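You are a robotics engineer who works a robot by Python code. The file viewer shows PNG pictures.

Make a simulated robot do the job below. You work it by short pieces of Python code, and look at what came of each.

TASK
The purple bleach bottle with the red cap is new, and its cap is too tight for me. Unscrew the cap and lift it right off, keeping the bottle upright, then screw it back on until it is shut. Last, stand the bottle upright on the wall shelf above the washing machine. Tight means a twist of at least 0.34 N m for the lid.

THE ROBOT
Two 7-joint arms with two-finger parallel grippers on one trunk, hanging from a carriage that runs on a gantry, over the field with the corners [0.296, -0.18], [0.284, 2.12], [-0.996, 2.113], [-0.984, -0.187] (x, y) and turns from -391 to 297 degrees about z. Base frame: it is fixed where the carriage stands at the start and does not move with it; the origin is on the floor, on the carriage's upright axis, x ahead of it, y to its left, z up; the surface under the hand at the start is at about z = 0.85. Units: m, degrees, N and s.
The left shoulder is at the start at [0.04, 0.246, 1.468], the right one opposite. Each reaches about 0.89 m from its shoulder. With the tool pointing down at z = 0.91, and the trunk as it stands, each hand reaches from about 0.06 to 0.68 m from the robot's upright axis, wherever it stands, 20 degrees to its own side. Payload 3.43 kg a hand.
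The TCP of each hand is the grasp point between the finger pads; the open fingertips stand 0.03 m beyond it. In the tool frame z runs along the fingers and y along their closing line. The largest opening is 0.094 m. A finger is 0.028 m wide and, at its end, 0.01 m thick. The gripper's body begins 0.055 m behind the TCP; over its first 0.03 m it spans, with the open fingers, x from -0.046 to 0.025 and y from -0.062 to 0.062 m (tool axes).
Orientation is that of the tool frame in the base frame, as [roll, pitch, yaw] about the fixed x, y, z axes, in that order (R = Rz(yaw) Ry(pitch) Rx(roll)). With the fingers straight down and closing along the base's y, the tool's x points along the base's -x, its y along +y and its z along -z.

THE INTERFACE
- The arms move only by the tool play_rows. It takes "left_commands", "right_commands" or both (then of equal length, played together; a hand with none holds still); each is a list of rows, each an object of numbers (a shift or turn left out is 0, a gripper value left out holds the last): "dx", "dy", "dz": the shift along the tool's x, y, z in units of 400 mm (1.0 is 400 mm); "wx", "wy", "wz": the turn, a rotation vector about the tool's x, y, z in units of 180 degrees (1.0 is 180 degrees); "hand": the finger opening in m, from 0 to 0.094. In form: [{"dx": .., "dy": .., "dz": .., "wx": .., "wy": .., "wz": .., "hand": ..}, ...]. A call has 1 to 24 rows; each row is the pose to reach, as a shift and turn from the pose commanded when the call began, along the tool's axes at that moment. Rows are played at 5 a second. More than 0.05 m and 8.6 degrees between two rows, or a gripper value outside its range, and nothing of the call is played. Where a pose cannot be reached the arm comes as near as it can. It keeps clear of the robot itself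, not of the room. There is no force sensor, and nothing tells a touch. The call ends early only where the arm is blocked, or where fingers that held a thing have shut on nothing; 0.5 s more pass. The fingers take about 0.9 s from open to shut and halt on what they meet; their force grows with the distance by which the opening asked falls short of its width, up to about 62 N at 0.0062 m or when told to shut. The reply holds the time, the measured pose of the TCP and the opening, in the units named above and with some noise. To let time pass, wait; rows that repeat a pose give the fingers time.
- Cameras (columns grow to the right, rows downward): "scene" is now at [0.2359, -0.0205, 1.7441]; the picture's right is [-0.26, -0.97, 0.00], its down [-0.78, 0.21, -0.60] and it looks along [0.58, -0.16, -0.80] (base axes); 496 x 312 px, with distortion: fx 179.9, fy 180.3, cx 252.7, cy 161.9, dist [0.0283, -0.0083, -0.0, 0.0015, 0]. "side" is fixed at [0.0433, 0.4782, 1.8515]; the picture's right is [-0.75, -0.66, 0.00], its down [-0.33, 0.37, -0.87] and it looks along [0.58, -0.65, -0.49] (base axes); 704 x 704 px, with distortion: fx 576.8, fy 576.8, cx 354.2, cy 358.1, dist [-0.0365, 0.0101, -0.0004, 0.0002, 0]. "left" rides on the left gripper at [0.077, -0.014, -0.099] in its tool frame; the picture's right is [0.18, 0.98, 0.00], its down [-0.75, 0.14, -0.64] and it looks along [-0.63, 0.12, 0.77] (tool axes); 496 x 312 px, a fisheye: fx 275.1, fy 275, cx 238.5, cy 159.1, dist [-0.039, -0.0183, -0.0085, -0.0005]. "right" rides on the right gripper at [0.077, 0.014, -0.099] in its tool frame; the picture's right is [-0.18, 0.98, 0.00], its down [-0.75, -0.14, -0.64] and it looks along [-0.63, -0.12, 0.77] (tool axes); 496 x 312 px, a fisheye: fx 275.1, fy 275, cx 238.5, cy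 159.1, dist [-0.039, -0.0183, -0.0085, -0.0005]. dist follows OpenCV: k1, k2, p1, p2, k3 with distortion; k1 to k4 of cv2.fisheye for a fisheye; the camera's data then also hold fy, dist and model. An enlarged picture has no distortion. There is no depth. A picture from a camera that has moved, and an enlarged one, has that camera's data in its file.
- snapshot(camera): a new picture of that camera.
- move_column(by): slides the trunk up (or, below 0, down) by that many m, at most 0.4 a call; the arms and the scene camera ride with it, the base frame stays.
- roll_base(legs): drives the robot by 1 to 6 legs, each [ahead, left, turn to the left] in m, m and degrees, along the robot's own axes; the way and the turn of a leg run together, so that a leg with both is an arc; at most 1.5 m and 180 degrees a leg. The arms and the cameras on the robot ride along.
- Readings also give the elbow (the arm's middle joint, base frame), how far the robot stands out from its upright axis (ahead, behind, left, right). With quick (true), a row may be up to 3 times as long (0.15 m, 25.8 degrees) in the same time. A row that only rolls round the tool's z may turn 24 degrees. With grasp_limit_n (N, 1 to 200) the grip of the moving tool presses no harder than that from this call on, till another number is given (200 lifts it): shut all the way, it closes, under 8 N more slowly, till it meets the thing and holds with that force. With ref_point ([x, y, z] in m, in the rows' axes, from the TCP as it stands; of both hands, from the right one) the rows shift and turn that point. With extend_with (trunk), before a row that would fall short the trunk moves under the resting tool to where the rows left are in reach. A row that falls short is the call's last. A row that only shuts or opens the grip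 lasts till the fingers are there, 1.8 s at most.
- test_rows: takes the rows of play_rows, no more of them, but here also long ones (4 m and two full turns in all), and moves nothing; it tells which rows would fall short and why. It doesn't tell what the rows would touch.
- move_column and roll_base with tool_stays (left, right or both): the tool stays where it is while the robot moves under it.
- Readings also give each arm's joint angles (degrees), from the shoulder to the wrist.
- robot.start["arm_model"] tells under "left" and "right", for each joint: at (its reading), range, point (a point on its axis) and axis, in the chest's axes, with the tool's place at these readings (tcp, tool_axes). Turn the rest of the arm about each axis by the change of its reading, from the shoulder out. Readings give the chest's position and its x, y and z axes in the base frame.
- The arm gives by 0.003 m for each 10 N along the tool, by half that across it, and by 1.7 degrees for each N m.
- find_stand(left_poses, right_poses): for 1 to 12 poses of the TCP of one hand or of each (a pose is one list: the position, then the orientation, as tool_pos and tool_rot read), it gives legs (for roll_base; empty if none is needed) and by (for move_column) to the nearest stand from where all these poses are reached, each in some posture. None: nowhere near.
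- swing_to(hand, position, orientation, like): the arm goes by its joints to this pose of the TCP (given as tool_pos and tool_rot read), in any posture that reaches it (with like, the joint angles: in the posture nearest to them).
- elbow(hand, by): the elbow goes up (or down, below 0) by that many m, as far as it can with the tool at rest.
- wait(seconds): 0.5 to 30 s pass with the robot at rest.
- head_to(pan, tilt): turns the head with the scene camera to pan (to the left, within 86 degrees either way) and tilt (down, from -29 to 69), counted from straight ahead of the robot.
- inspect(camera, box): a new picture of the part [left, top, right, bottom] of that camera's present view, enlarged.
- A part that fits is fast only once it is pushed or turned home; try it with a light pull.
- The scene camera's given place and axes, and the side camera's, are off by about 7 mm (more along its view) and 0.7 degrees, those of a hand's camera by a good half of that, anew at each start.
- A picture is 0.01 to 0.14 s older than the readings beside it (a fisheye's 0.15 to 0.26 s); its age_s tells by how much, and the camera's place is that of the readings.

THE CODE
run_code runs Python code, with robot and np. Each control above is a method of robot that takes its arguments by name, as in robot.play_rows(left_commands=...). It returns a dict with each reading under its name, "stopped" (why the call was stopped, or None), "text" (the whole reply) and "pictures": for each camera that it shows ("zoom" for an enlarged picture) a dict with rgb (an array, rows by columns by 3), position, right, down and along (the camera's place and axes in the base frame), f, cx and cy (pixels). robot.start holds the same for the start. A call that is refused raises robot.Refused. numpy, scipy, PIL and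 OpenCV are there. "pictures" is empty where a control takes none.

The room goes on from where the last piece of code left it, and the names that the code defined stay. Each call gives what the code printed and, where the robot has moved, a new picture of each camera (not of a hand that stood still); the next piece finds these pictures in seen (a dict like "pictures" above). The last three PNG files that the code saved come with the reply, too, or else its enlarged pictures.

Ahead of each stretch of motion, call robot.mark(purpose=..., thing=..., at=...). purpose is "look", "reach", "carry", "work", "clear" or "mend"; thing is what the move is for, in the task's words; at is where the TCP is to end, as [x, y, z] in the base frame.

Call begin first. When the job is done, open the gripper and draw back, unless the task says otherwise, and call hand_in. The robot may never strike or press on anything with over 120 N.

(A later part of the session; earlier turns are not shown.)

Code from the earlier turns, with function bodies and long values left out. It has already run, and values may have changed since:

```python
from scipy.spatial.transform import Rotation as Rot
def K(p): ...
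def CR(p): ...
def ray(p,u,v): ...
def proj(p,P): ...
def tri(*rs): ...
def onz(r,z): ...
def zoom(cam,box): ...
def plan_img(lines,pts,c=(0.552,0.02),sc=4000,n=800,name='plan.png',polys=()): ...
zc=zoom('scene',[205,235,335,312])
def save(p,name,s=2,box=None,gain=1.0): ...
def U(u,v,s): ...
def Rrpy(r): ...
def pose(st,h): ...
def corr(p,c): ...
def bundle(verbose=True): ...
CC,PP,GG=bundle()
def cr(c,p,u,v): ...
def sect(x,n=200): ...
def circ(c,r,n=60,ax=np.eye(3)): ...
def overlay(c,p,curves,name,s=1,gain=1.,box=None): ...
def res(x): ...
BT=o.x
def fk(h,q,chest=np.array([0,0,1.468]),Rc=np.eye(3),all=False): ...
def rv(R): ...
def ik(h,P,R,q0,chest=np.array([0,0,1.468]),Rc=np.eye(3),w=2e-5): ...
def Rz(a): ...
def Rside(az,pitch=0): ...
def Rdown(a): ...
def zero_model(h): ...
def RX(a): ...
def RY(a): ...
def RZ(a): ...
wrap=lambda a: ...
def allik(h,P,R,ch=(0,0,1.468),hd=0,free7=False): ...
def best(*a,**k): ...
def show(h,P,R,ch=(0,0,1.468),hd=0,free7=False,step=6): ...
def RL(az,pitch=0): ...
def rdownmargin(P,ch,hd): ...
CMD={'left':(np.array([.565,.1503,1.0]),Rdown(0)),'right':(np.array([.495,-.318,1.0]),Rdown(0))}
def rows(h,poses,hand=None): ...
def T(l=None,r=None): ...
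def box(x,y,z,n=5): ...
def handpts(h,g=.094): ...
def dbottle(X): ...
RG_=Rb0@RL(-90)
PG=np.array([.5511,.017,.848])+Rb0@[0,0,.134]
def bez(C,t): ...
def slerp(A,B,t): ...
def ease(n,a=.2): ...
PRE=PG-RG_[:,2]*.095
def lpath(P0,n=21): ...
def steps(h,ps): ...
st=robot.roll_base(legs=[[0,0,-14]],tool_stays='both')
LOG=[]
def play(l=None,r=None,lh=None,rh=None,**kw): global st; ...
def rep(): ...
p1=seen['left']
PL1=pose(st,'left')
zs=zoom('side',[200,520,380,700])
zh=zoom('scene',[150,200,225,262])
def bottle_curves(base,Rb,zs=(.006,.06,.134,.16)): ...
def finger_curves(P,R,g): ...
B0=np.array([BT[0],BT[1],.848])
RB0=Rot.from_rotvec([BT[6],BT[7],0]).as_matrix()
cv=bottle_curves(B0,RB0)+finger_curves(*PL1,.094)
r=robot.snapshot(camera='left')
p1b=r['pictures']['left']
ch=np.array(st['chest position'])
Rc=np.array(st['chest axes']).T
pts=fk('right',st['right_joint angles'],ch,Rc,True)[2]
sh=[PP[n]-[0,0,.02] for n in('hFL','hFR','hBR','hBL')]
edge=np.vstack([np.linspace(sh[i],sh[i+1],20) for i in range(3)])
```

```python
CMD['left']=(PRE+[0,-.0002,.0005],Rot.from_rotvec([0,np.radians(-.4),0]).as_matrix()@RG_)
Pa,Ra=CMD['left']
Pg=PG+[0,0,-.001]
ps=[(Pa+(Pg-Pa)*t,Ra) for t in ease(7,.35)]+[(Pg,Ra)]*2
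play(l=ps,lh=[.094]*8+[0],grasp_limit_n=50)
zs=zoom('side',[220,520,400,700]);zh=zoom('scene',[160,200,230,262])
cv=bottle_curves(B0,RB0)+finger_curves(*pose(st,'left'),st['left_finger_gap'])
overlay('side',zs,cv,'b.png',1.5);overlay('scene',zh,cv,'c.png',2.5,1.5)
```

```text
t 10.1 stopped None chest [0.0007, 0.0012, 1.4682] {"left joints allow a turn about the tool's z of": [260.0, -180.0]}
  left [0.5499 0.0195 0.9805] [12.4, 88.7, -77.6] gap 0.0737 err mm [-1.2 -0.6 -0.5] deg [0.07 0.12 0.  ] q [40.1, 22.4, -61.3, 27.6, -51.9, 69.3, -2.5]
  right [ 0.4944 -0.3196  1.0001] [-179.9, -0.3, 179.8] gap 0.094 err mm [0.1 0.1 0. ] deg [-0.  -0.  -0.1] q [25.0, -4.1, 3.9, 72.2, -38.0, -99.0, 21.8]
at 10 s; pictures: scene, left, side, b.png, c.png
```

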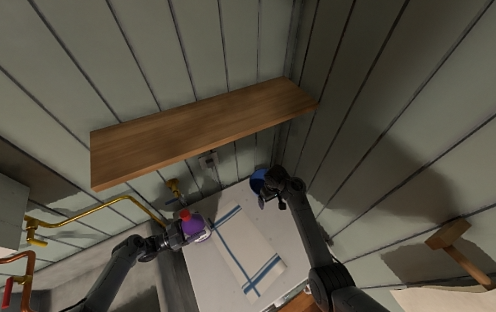

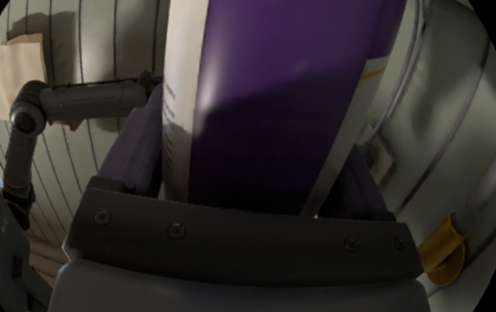

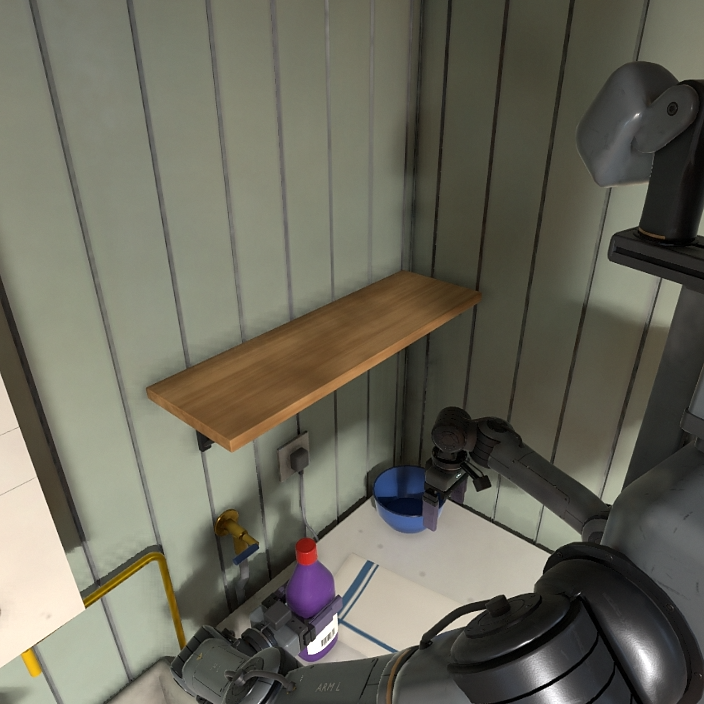

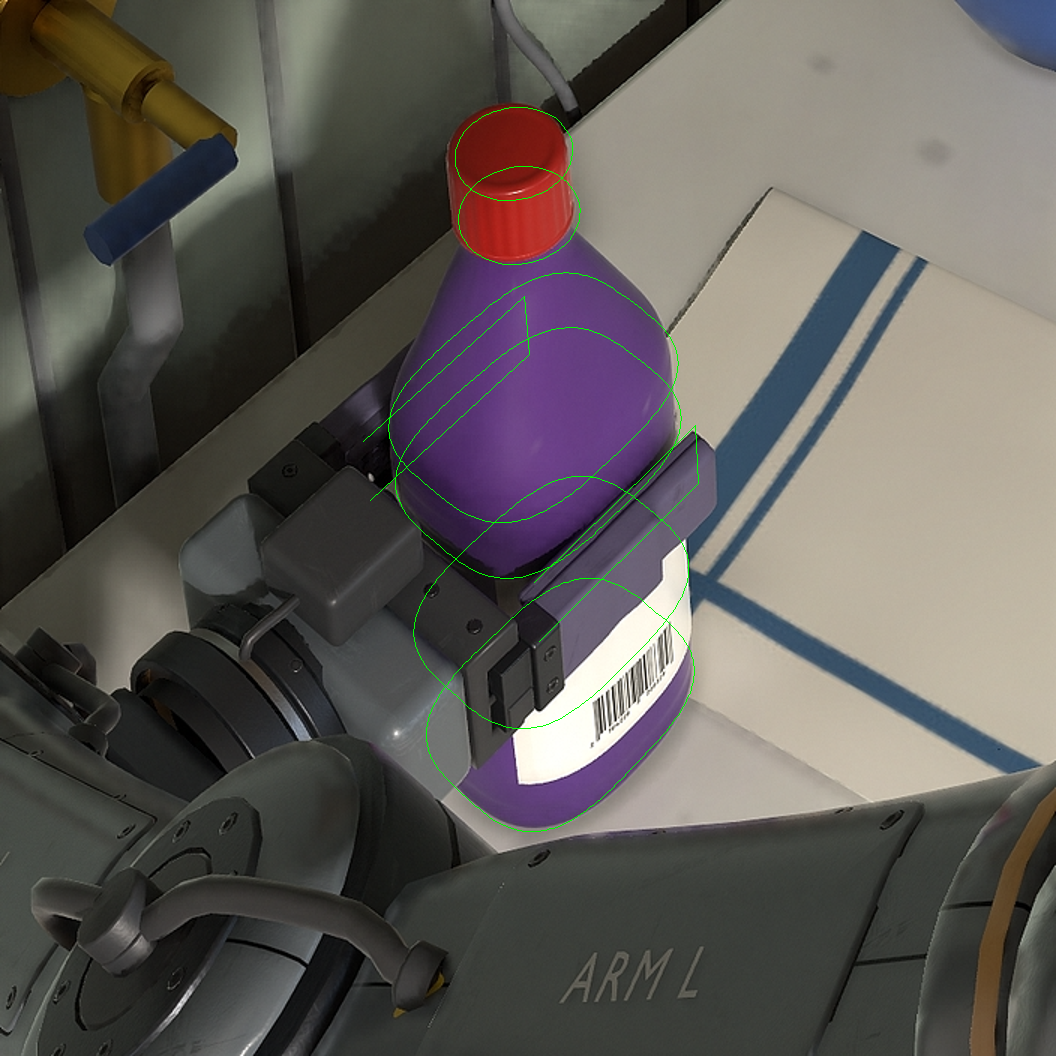

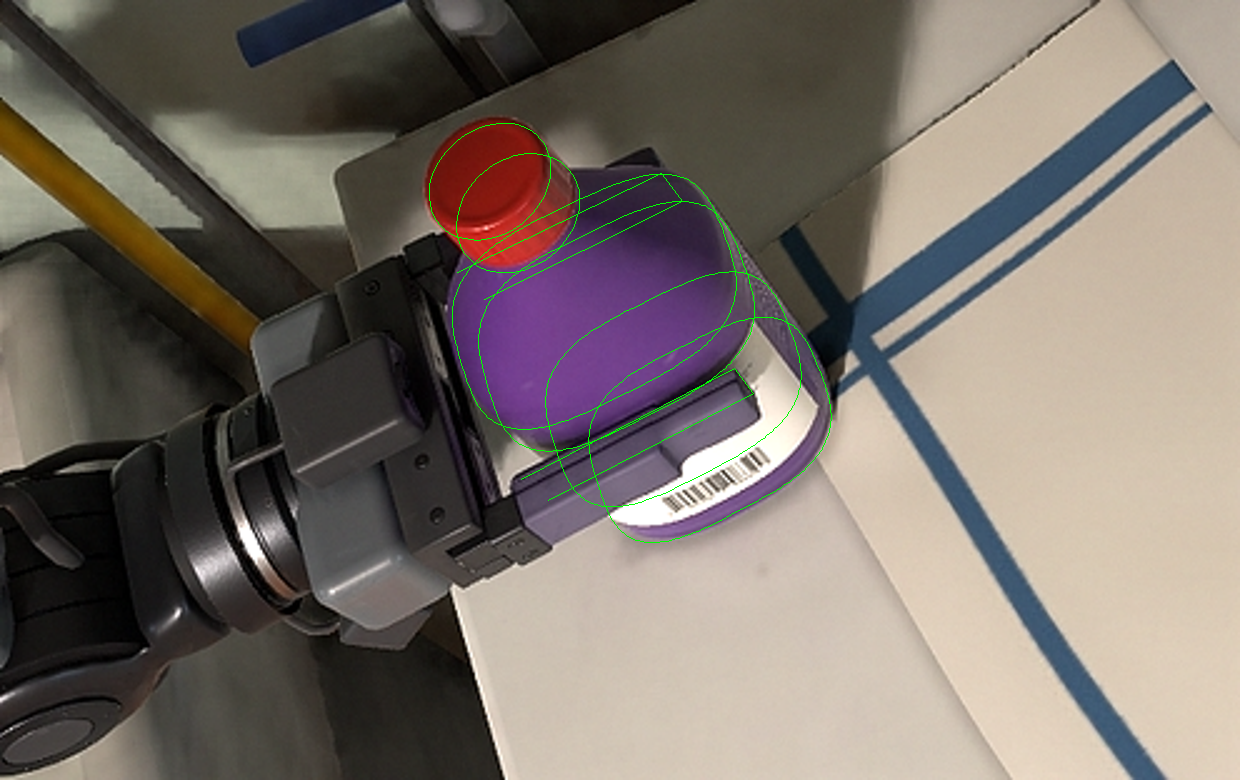

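```python
r=robot.snapshot(camera='left');print({a:b for a,b in r.items() if a!='pictures'});p2=r['pictures']['left']
zs=zoom('side',[260,530,360,670]);zh=zoom('scene',[172,205,218,250])
overlay('left',p2,cv,'a.png',2.5,2.5);save(zs,'b.png',1.5);save(zh,'c.png',2.5,gain=1.5)
```

```text
{'stopped': None, 'text': 'taken', 'taken': ''}
at 10 s; pictures: a.png, b.png, c.png
```

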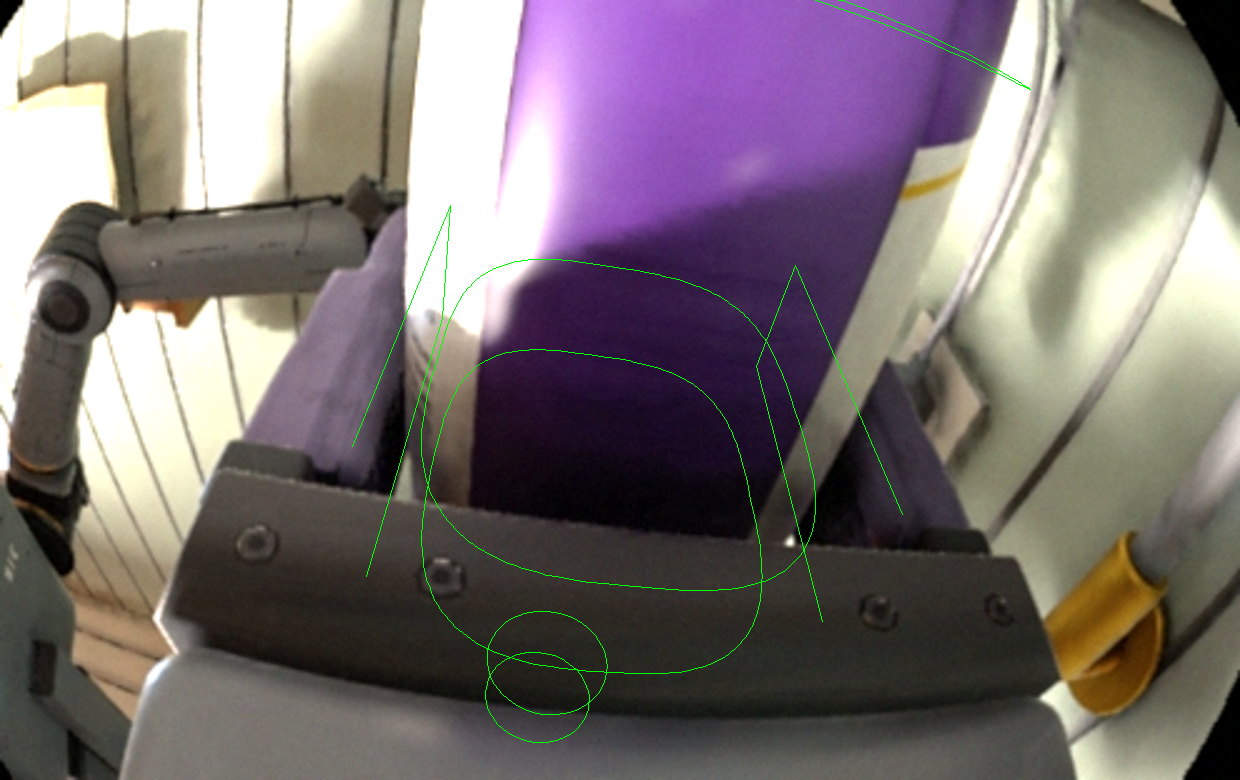

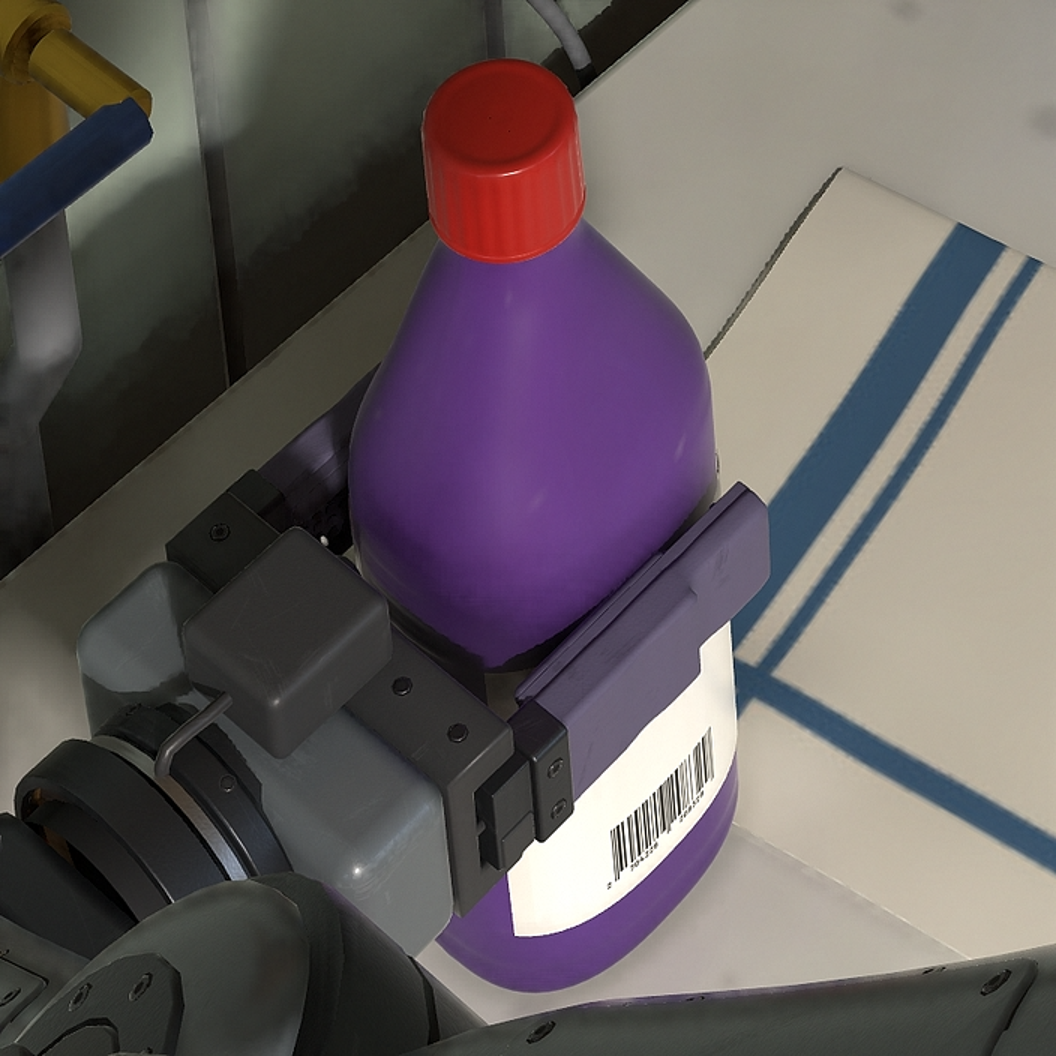

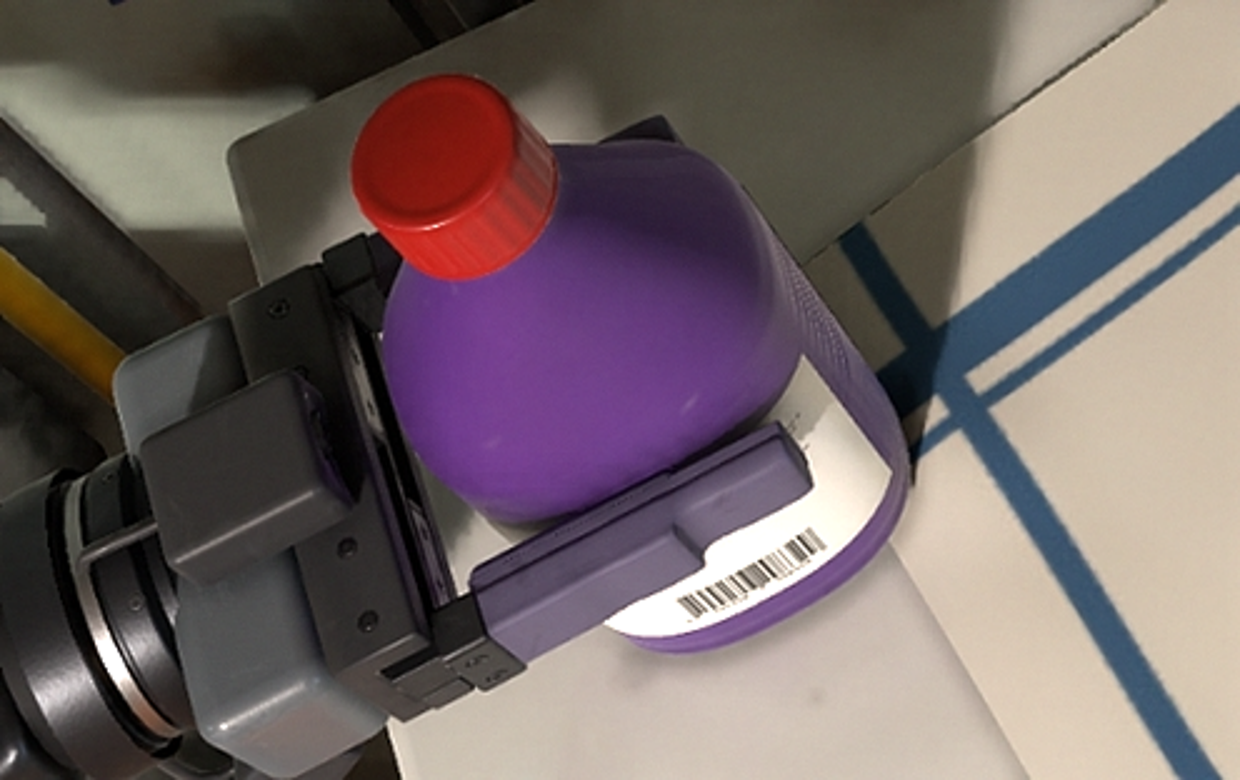

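```python
PG1=pose(st,'left')
W=np.array([.46,-.135,.998]);AZ=-60
robot.mark(purpose='carry',thing='purple bleach bottle',at=[float(v) for v in W])
Pa,Ra=CMD['left'];up=np.array([Pa[0],Pa[1],1.003])
ps=[(Pa+(up-Pa)*t,Ra) for t in(.15,.5,.85)]
ps+=[(bez([up,(up+W)/2+[0,0,.006],W],t),slerp(Ra,RL(AZ),t)) for t in ease(11,.3)]
ps+=[ps[-1]]
print(steps('left',ps),T(l=ps))
play(l=ps)
```

```text
(np.float64(0.0208885375122141), np.float64(3.4815663632307716)) every row is in reach
t 13.3 stopped None chest [0.0006, -0.0002, 1.4681] {"left joints allow a turn about the tool's z of": [240.0, -60.0]}
  left [ 0.4645 -0.1334  1.0031] [92.7, 89.5, 33.1] gap 0.0743 err mm [4.5 1.6 5.1] deg [ 0.27 -0.42  0.4 ] q [-5.0, 0.0, -13.1, 78.9, -33.5, 12.7, -10.2]
  right [ 0.4948 -0.3183  0.9998] [180.0, -0.3, 179.8] gap 0.094 err mm [ 0.5  1.4 -0.3] deg [ 0.1 -0.  -0.1] q [25.0, -4.1, 3.9, 72.1, -38.0, -99.0, 21.8]
at 13 s; pictures: scene, left, side
```

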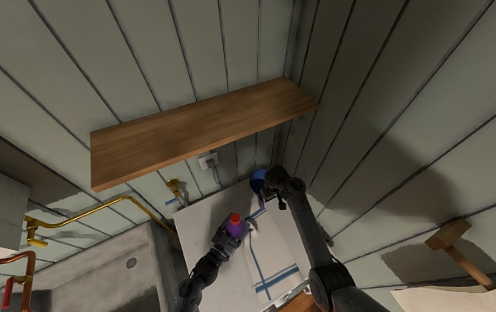

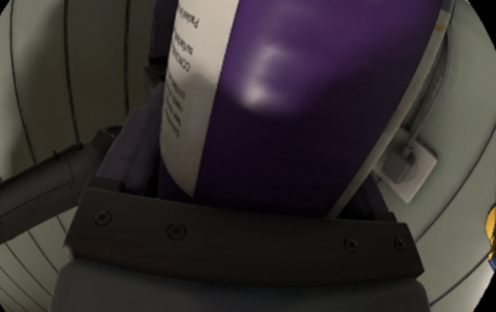

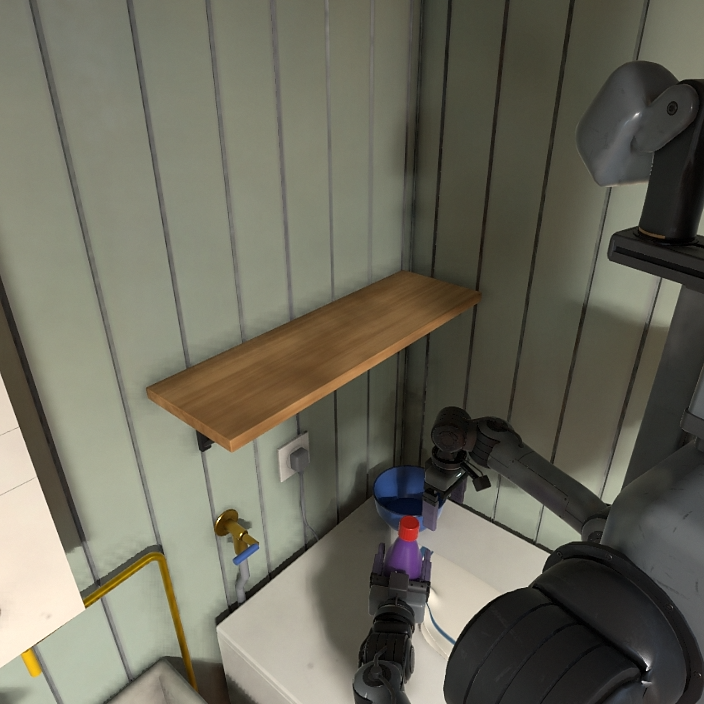

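```python
S2=dict(seen)
zs=zoom('side',[320,490,520,690]);zh=zoom('scene',[205,190,315,312]);r=robot.snapshot(camera='right');pr=r['pictures']['right']
save(zs,'a.png',1.5);save(zh,'b.png',3,gain=1.5);save(pr,'c.png',2.5,gain=1.5)
```

```text
at 13 s; pictures: a.png, b.png, c.png
```

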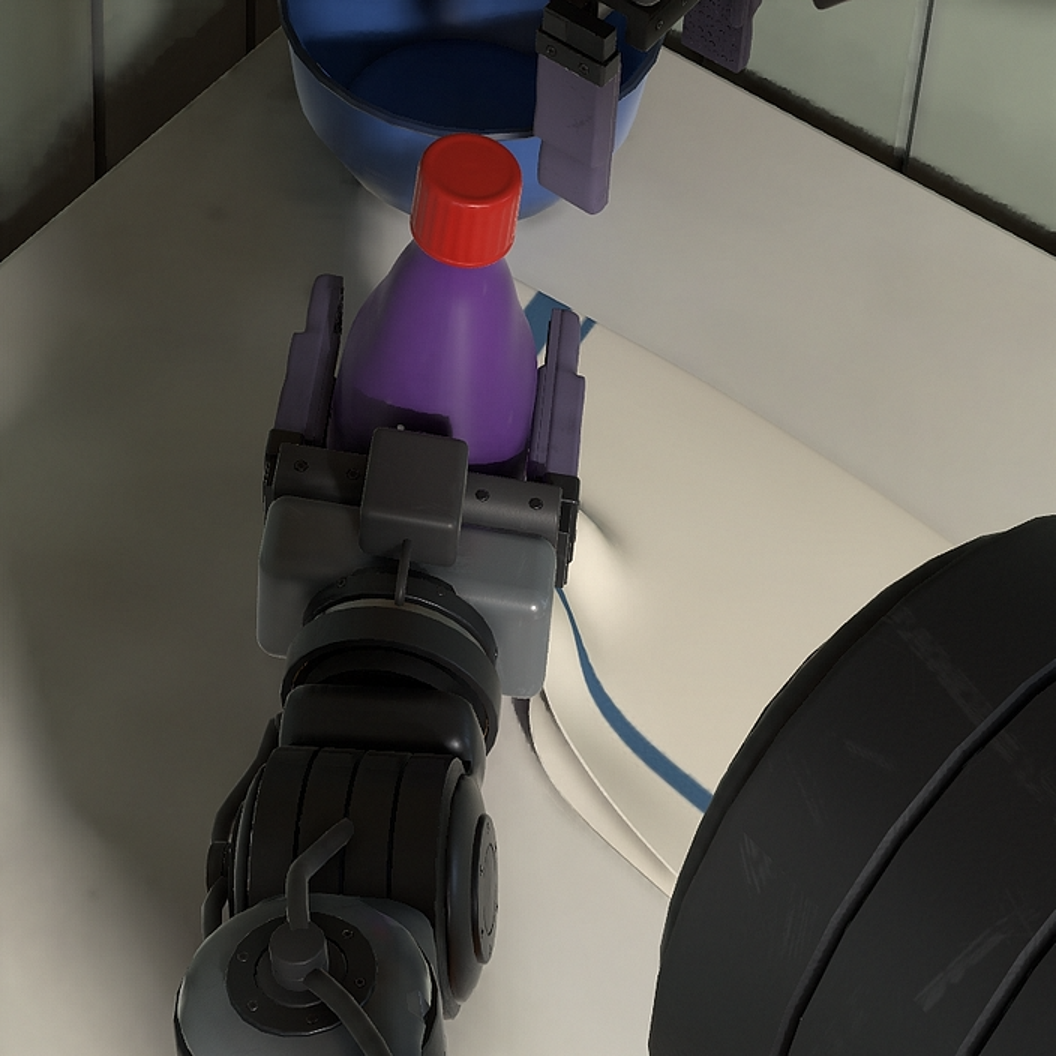

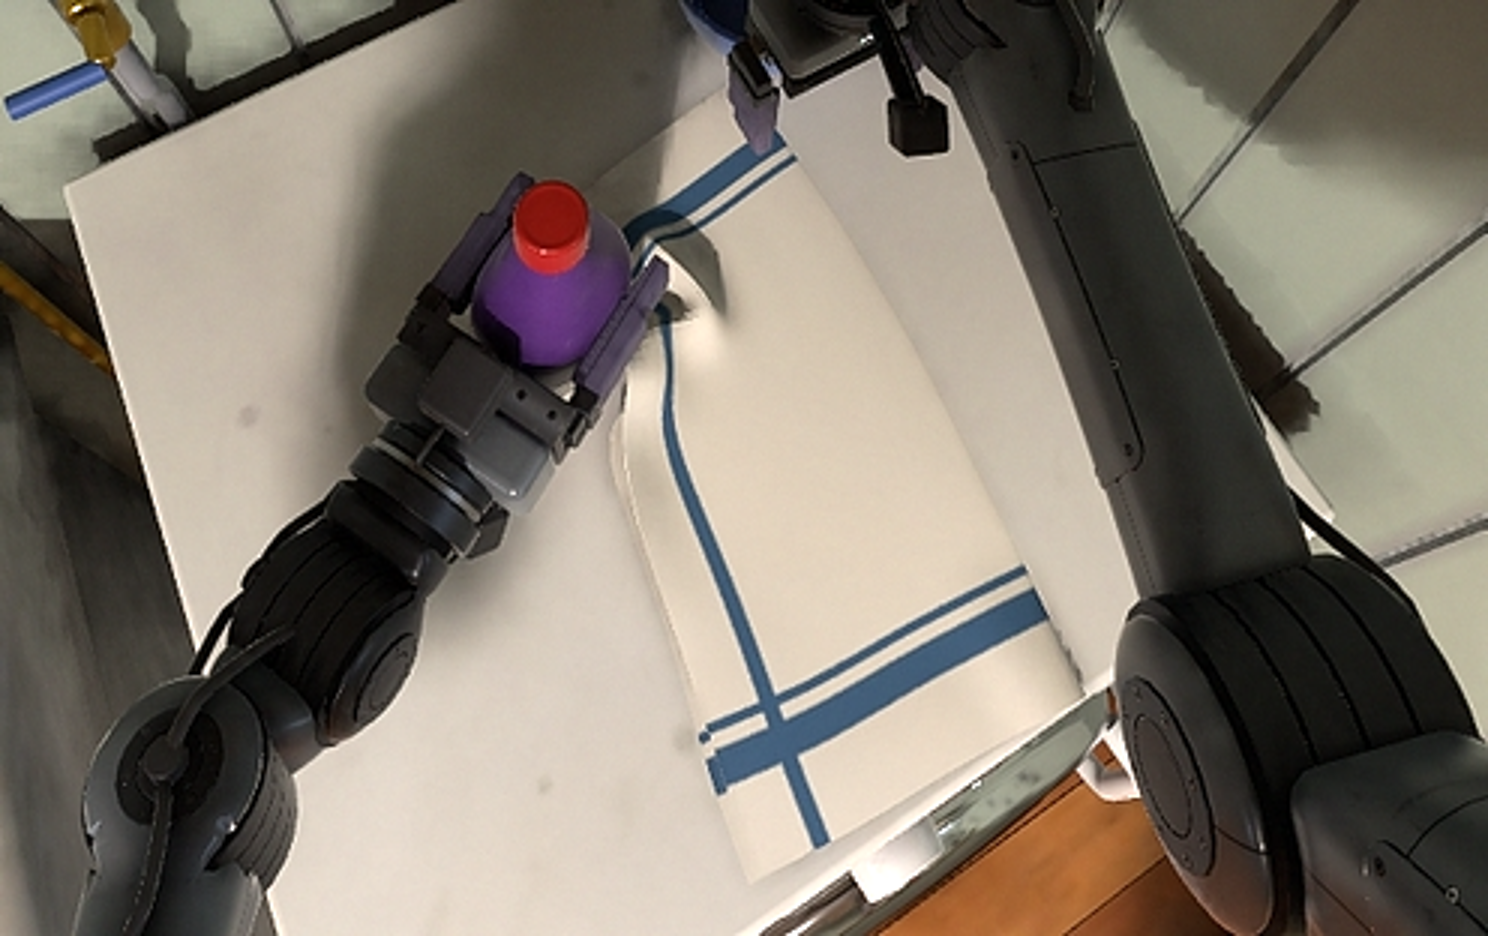

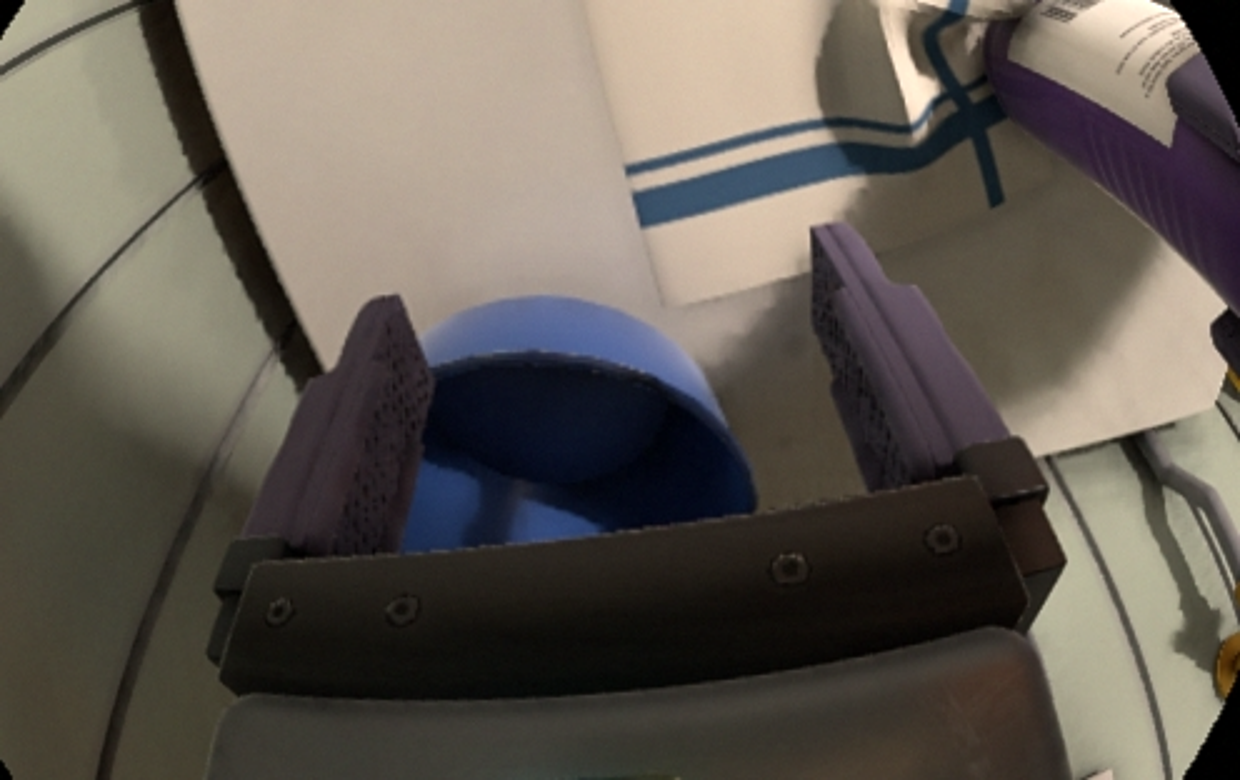

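```python
zs2,zh2,pr2=zs,zh,pr
ct,e=tri(cr('side',zs,*U(470,171,1.5)),cr('scene',zh,*U(551,215,3)));print('cap top',ct,e)
P,R=pose(st,'left');print('cap in tool',R.T@(ct-P),'before',PG1[1].T@(PP['cap']-PG1[0]))
print('x2 now',onz(cr('scene',zh,*U(769,706,3)),.85),'was',PP['x2'])
print('t2 now',onz(cr('scene',zh,*U(1084,694,3)),.85),'was',PP['t2'])
print('t1 now',onz(cr('right',pr,*U(666,306,2.5)),.85),'was',PP['t1'])
print('e1 now',onz(cr('right',pr,*U(996,205,2.5)),.85),'was',PP['e1'])
print('near-left corner now',onz(cr('scene',zh,*U(752,884,3)),.85),'was',onz(cr('scene',zc,*U(463,538,2)),.85))
print('bottle foot',[onz(cr('right',pr,*U(*q,2.5)),.856) for q in[(985,40),(990,85),(1005,113)]])
cv=bottle_curves(P+R@PG1[1].T@(B0-PG1[0]),R@PG1[1].T@RB0)+finger_curves(P,R,.074)
overlay('right',pr,cv,'a.png',5,1.5,box=(330,0,496,160));overlay('left',S2['left'],cv,'b.png',2.5,2.5);overlay('side',zs,cv,'c.png',1.5)
```

```text
cap top [ 0.4535 -0.1305  1.1135] [0.0005652322600876963, 0.0005652322600878047]
cap in tool [-0.1105 -0.0071 -0.0082] before [-0.134   0.0008 -0.0013]
x2 now [ 0.2531 -0.1426  0.85  ] was [ 0.2809 -0.0949  0.8484]
t2 now [ 0.1773 -0.294   0.85  ] was [ 0.2488 -0.2607  0.8504]
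t1 now [ 0.5746 -0.3072  0.85  ] was [ 0.6422 -0.1908  0.8505]
e1 now [ 0.5427 -0.1493  0.85  ] was [ 0.6096 -0.0339  0.8495]
near-left corner now [ 0.1926 -0.0972  0.85  ] was [ 0.2103 -0.0666  0.85  ]
bottle foot [array([ 0.4632, -0.161 ,  0.856 ]), array([ 0.4832, -0.1589,  0.856 ]), array([ 0.4958, -0.1508,  0.856 ])]
at 13 s; pictures: a.png, b.png, c.png
```

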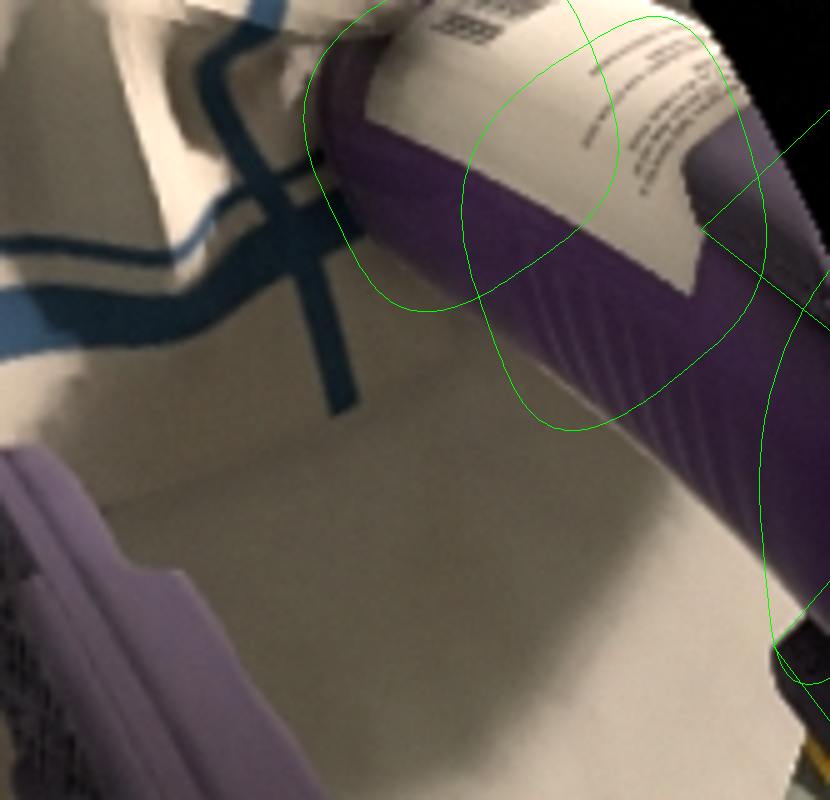

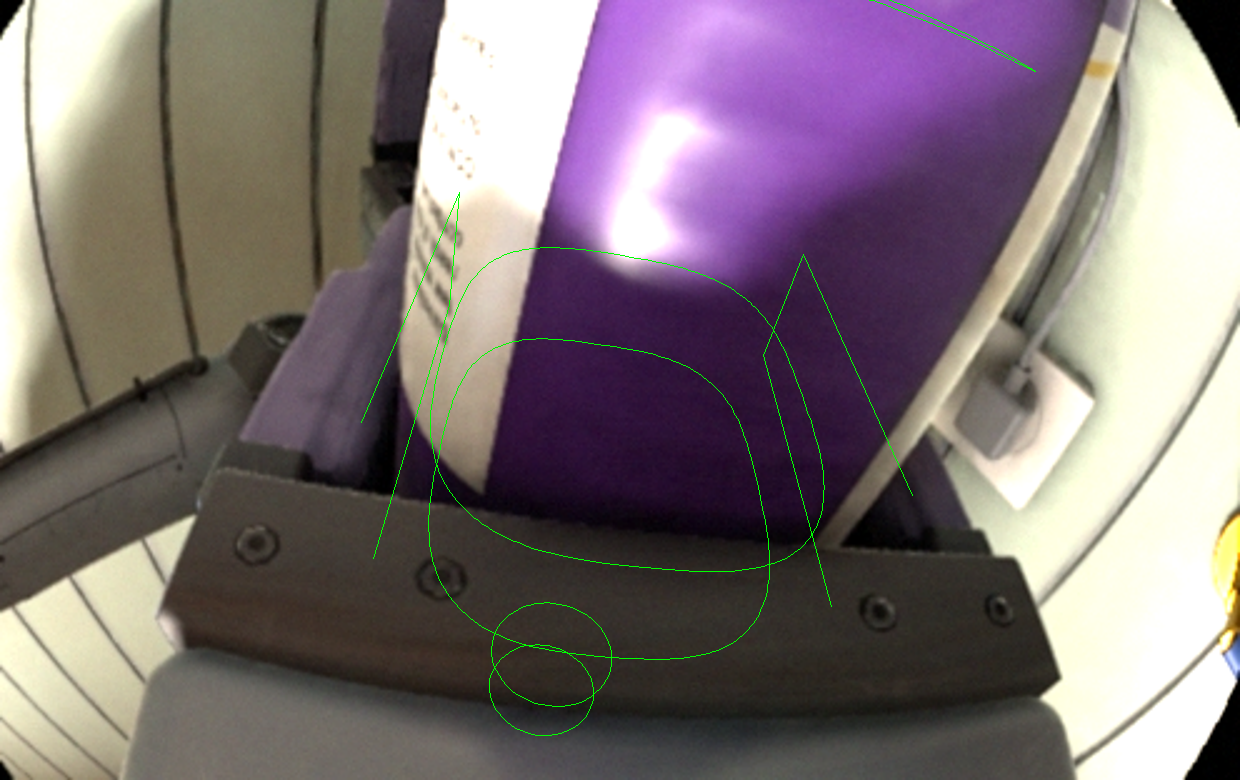

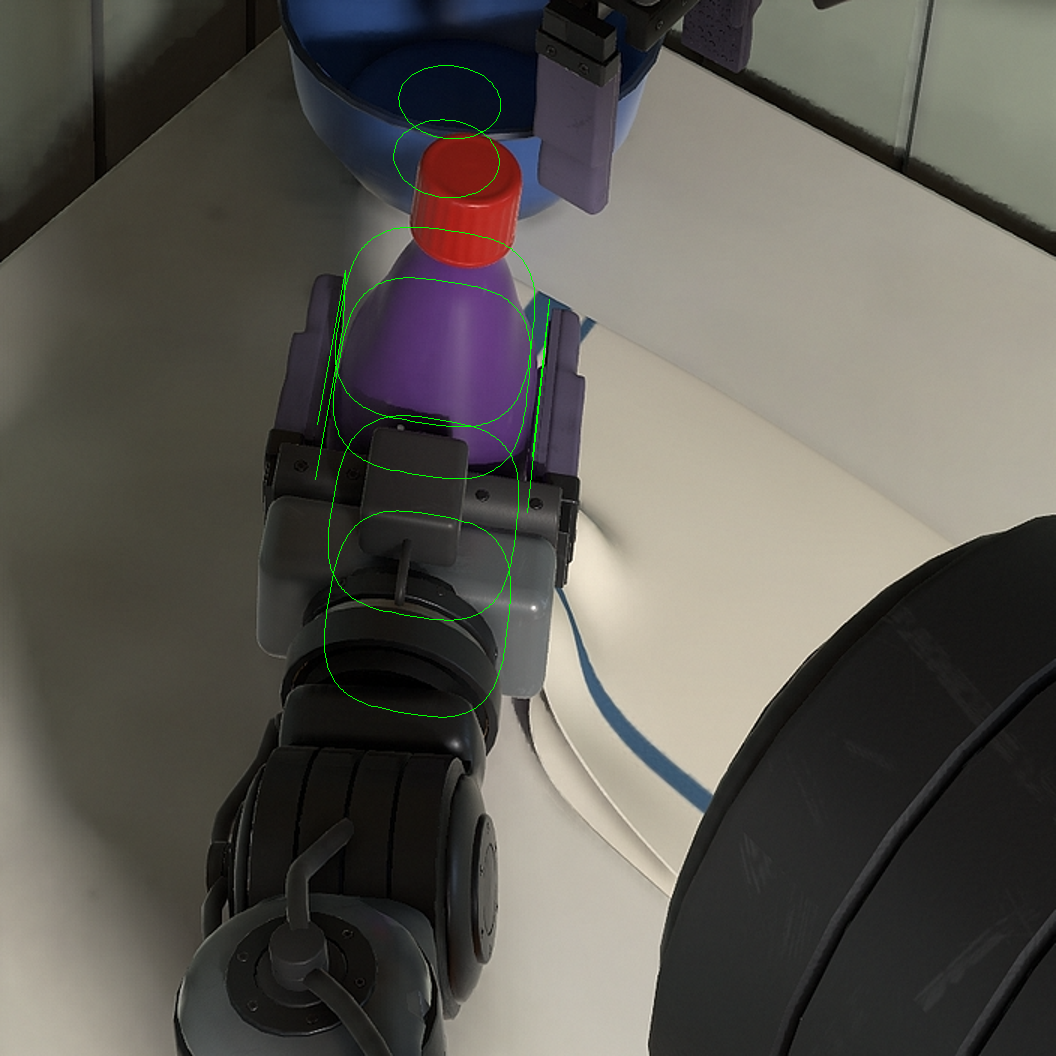

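```python
print(st['text']);print(LOG[-2][1]['text'])
robot.mark(purpose='mend',thing='purple bleach bottle',at=[float(v) for v in W])
st=robot.wait(seconds=.5);rep()
```

```text
t: 13.3
left_tool_pos: [0.4645, -0.1334, 1.0031]
left_tool_rot: [92.7, 89.5, 33.1]
left_finger_gap: 0.0743
left_joint angles: [-5.0, 0.0, -13.1, 78.9, -33.5, 12.7, -10.2]
left_elbow: [0.0988, 0.2228, 1.1285]
right_tool_pos: [0.4948, -0.3183, 0.9998]
right_tool_rot: [180.0, -0.3, 179.8]
right_finger_gap: 0.094
right_joint angles: [25.0, -4.1, 3.9, 72.1, -38.0, -99.0, 21.8]
right_elbow: [0.1524, -0.2681, 1.1751]
left joints allow a turn about the tool's z of: [240.0, -60.0]
trunk travel left (down, up): [-0.781, 0.0]
robot x, y, heading: [-0.0003, 0.0015, -14.2]
stands out: [0.613, 0.094, 0.304, 0.307]
chest position: [0.0006, -0.0002, 1.4681]
chest axes: [[0.9696, -0.2447, 0.0008], [0.2447, 0.9696, 0.0005], [-0.0009, -0.0003, 1.0]]
head pan, tilt: [-15.1, 53.4]
t: 10.1
left_tool_pos: [0.5499, 0.0195, 0.9805]
left_tool_rot: [12.4, 88.7, -77.6]
left_finger_gap: 0.0737
left_joint angles: [40.1, 22.4, -61.3, 27.6, -51.9, 69.3, -2.5]
left_elbow: [0.3375, 0.2769, 1.2317]
right_tool_pos: [0.4944, -0.3196, 1.0001]
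right_tool_rot: [-179.9, -0.3, 179.8]
right_finger_gap: 0.094
right_joint angles: [25.0, -4.1, 3.9, 72.2, -38.0, -99.0, 21.8]
right_elbow: [0.1524, -0.2681, 1.1751]
left joints allow a turn about the tool's z of: [260.0, -180.0]
trunk travel left (down, up): [-0.781, 0.0]
robot x, y, heading: [-0.0003, 0.0015, -14.2]
stands out: [0.612, 0.094, 0.428, 0.307]
chest position: [0.0007, 0.0012, 1.4682]
chest axes: [[0.9696, -0.2447, 0.0], [0.2447, 0.9696, 0.0], [0.0, 0.0, 1.0]]
head pan, tilt: [-15.1, 53.4]
t 13.8 stopped None chest [0.0005, -0.0002, 1.468] {}
  left [ 0.4644 -0.1336  1.0032] [98.0, 89.4, 38.2] gap 0.0743 err mm [4.4 1.4 5.2] deg [ 0.37 -0.47  0.2 ] q [-5.0, 0.0, -13.1, 79.0, -33.4, 12.7, -10.2]
  right [ 0.4947 -0.3184  0.9999] [180.0, -0.3, 179.8] gap 0.094 err mm [ 0.4  1.3 -0.2] deg [ 0.1 -0.  -0.1] q [24.9, -4.1, 3.9, 72.2, -38.0, -99.0, 21.8]
at 14 s; pictures: scene, left, side
```

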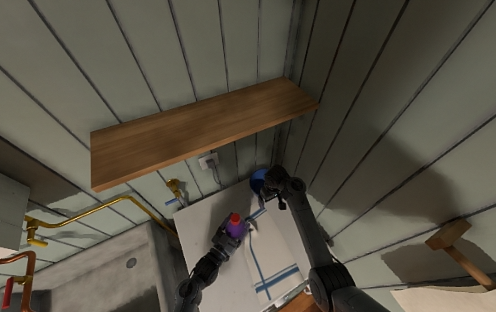

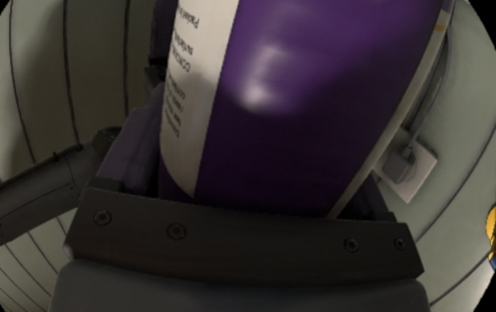

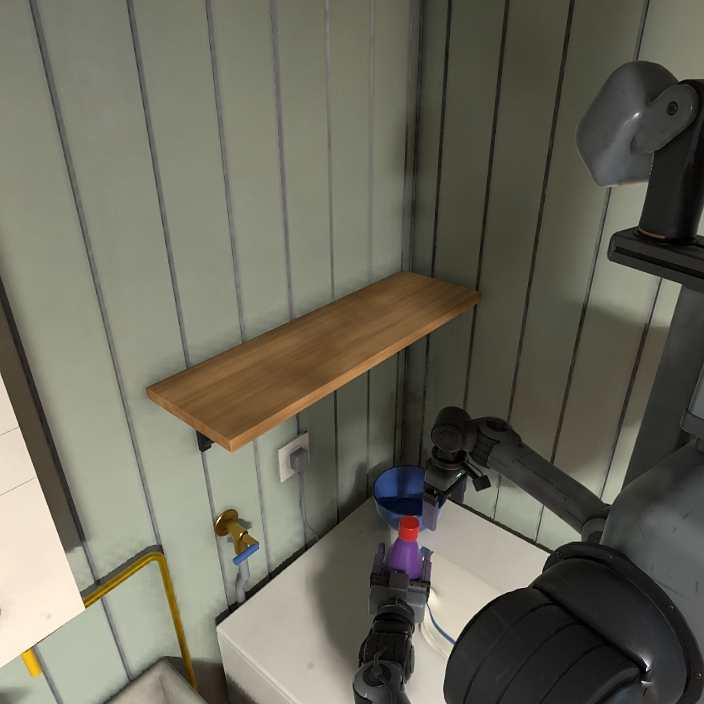

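```python
Pa,Ra=CMD['left'];Pb=np.array([.467,-.119,.997]);Rb=RL(-66)
robot.mark(purpose='mend',thing='purple bleach bottle',at=[float(v) for v in Pb])
ps=[(Pa+(Pb-Pa)*t+[0,0,dz],slerp(Ra,Rb,t*t)) for t,dz in((.1,.003),(.25,.004),(.45,.004),(.65,.003),(.85,.002),(1,0),(1,0))]
play(l=ps,lh=.094)
zs=zoom('side',[330,490,480,640]);zh=zoom('scene',[205,190,275,260]);pr=robot.snapshot(camera='right')['pictures']['right']
save(zs,'a.png',1.5);save(zh,'b.png',3,gain=1.5);save(pr,'c.png',5,gain=1.8,box=(300,0,496,160))
```

```text
t 15.4 stopped None chest [0.0001, -0.0004, 1.468] {"left joints allow a turn about the tool's z of": [250.0, -110.0]}
  left [ 0.4671 -0.1199  0.9964] [-154.5, 89.8, 139.7] gap 0.0939 err mm [ 0.1 -0.9 -0.6] deg [0.13 0.15 0.2 ] q [-1.3, 4.3, -13.7, 75.6, -39.3, 15.3, -7.4]
  right [ 0.4942 -0.3184  1.0005] [-179.9, -0.3, 179.8] gap 0.094 err mm [-0.1  1.3  0.4] deg [-0.  -0.  -0.1] q [24.9, -4.1, 3.9, 72.2, -38.0, -99.0, 21.8]
at 15 s; pictures: scene, left, side, a.png, b.png, c.png
```

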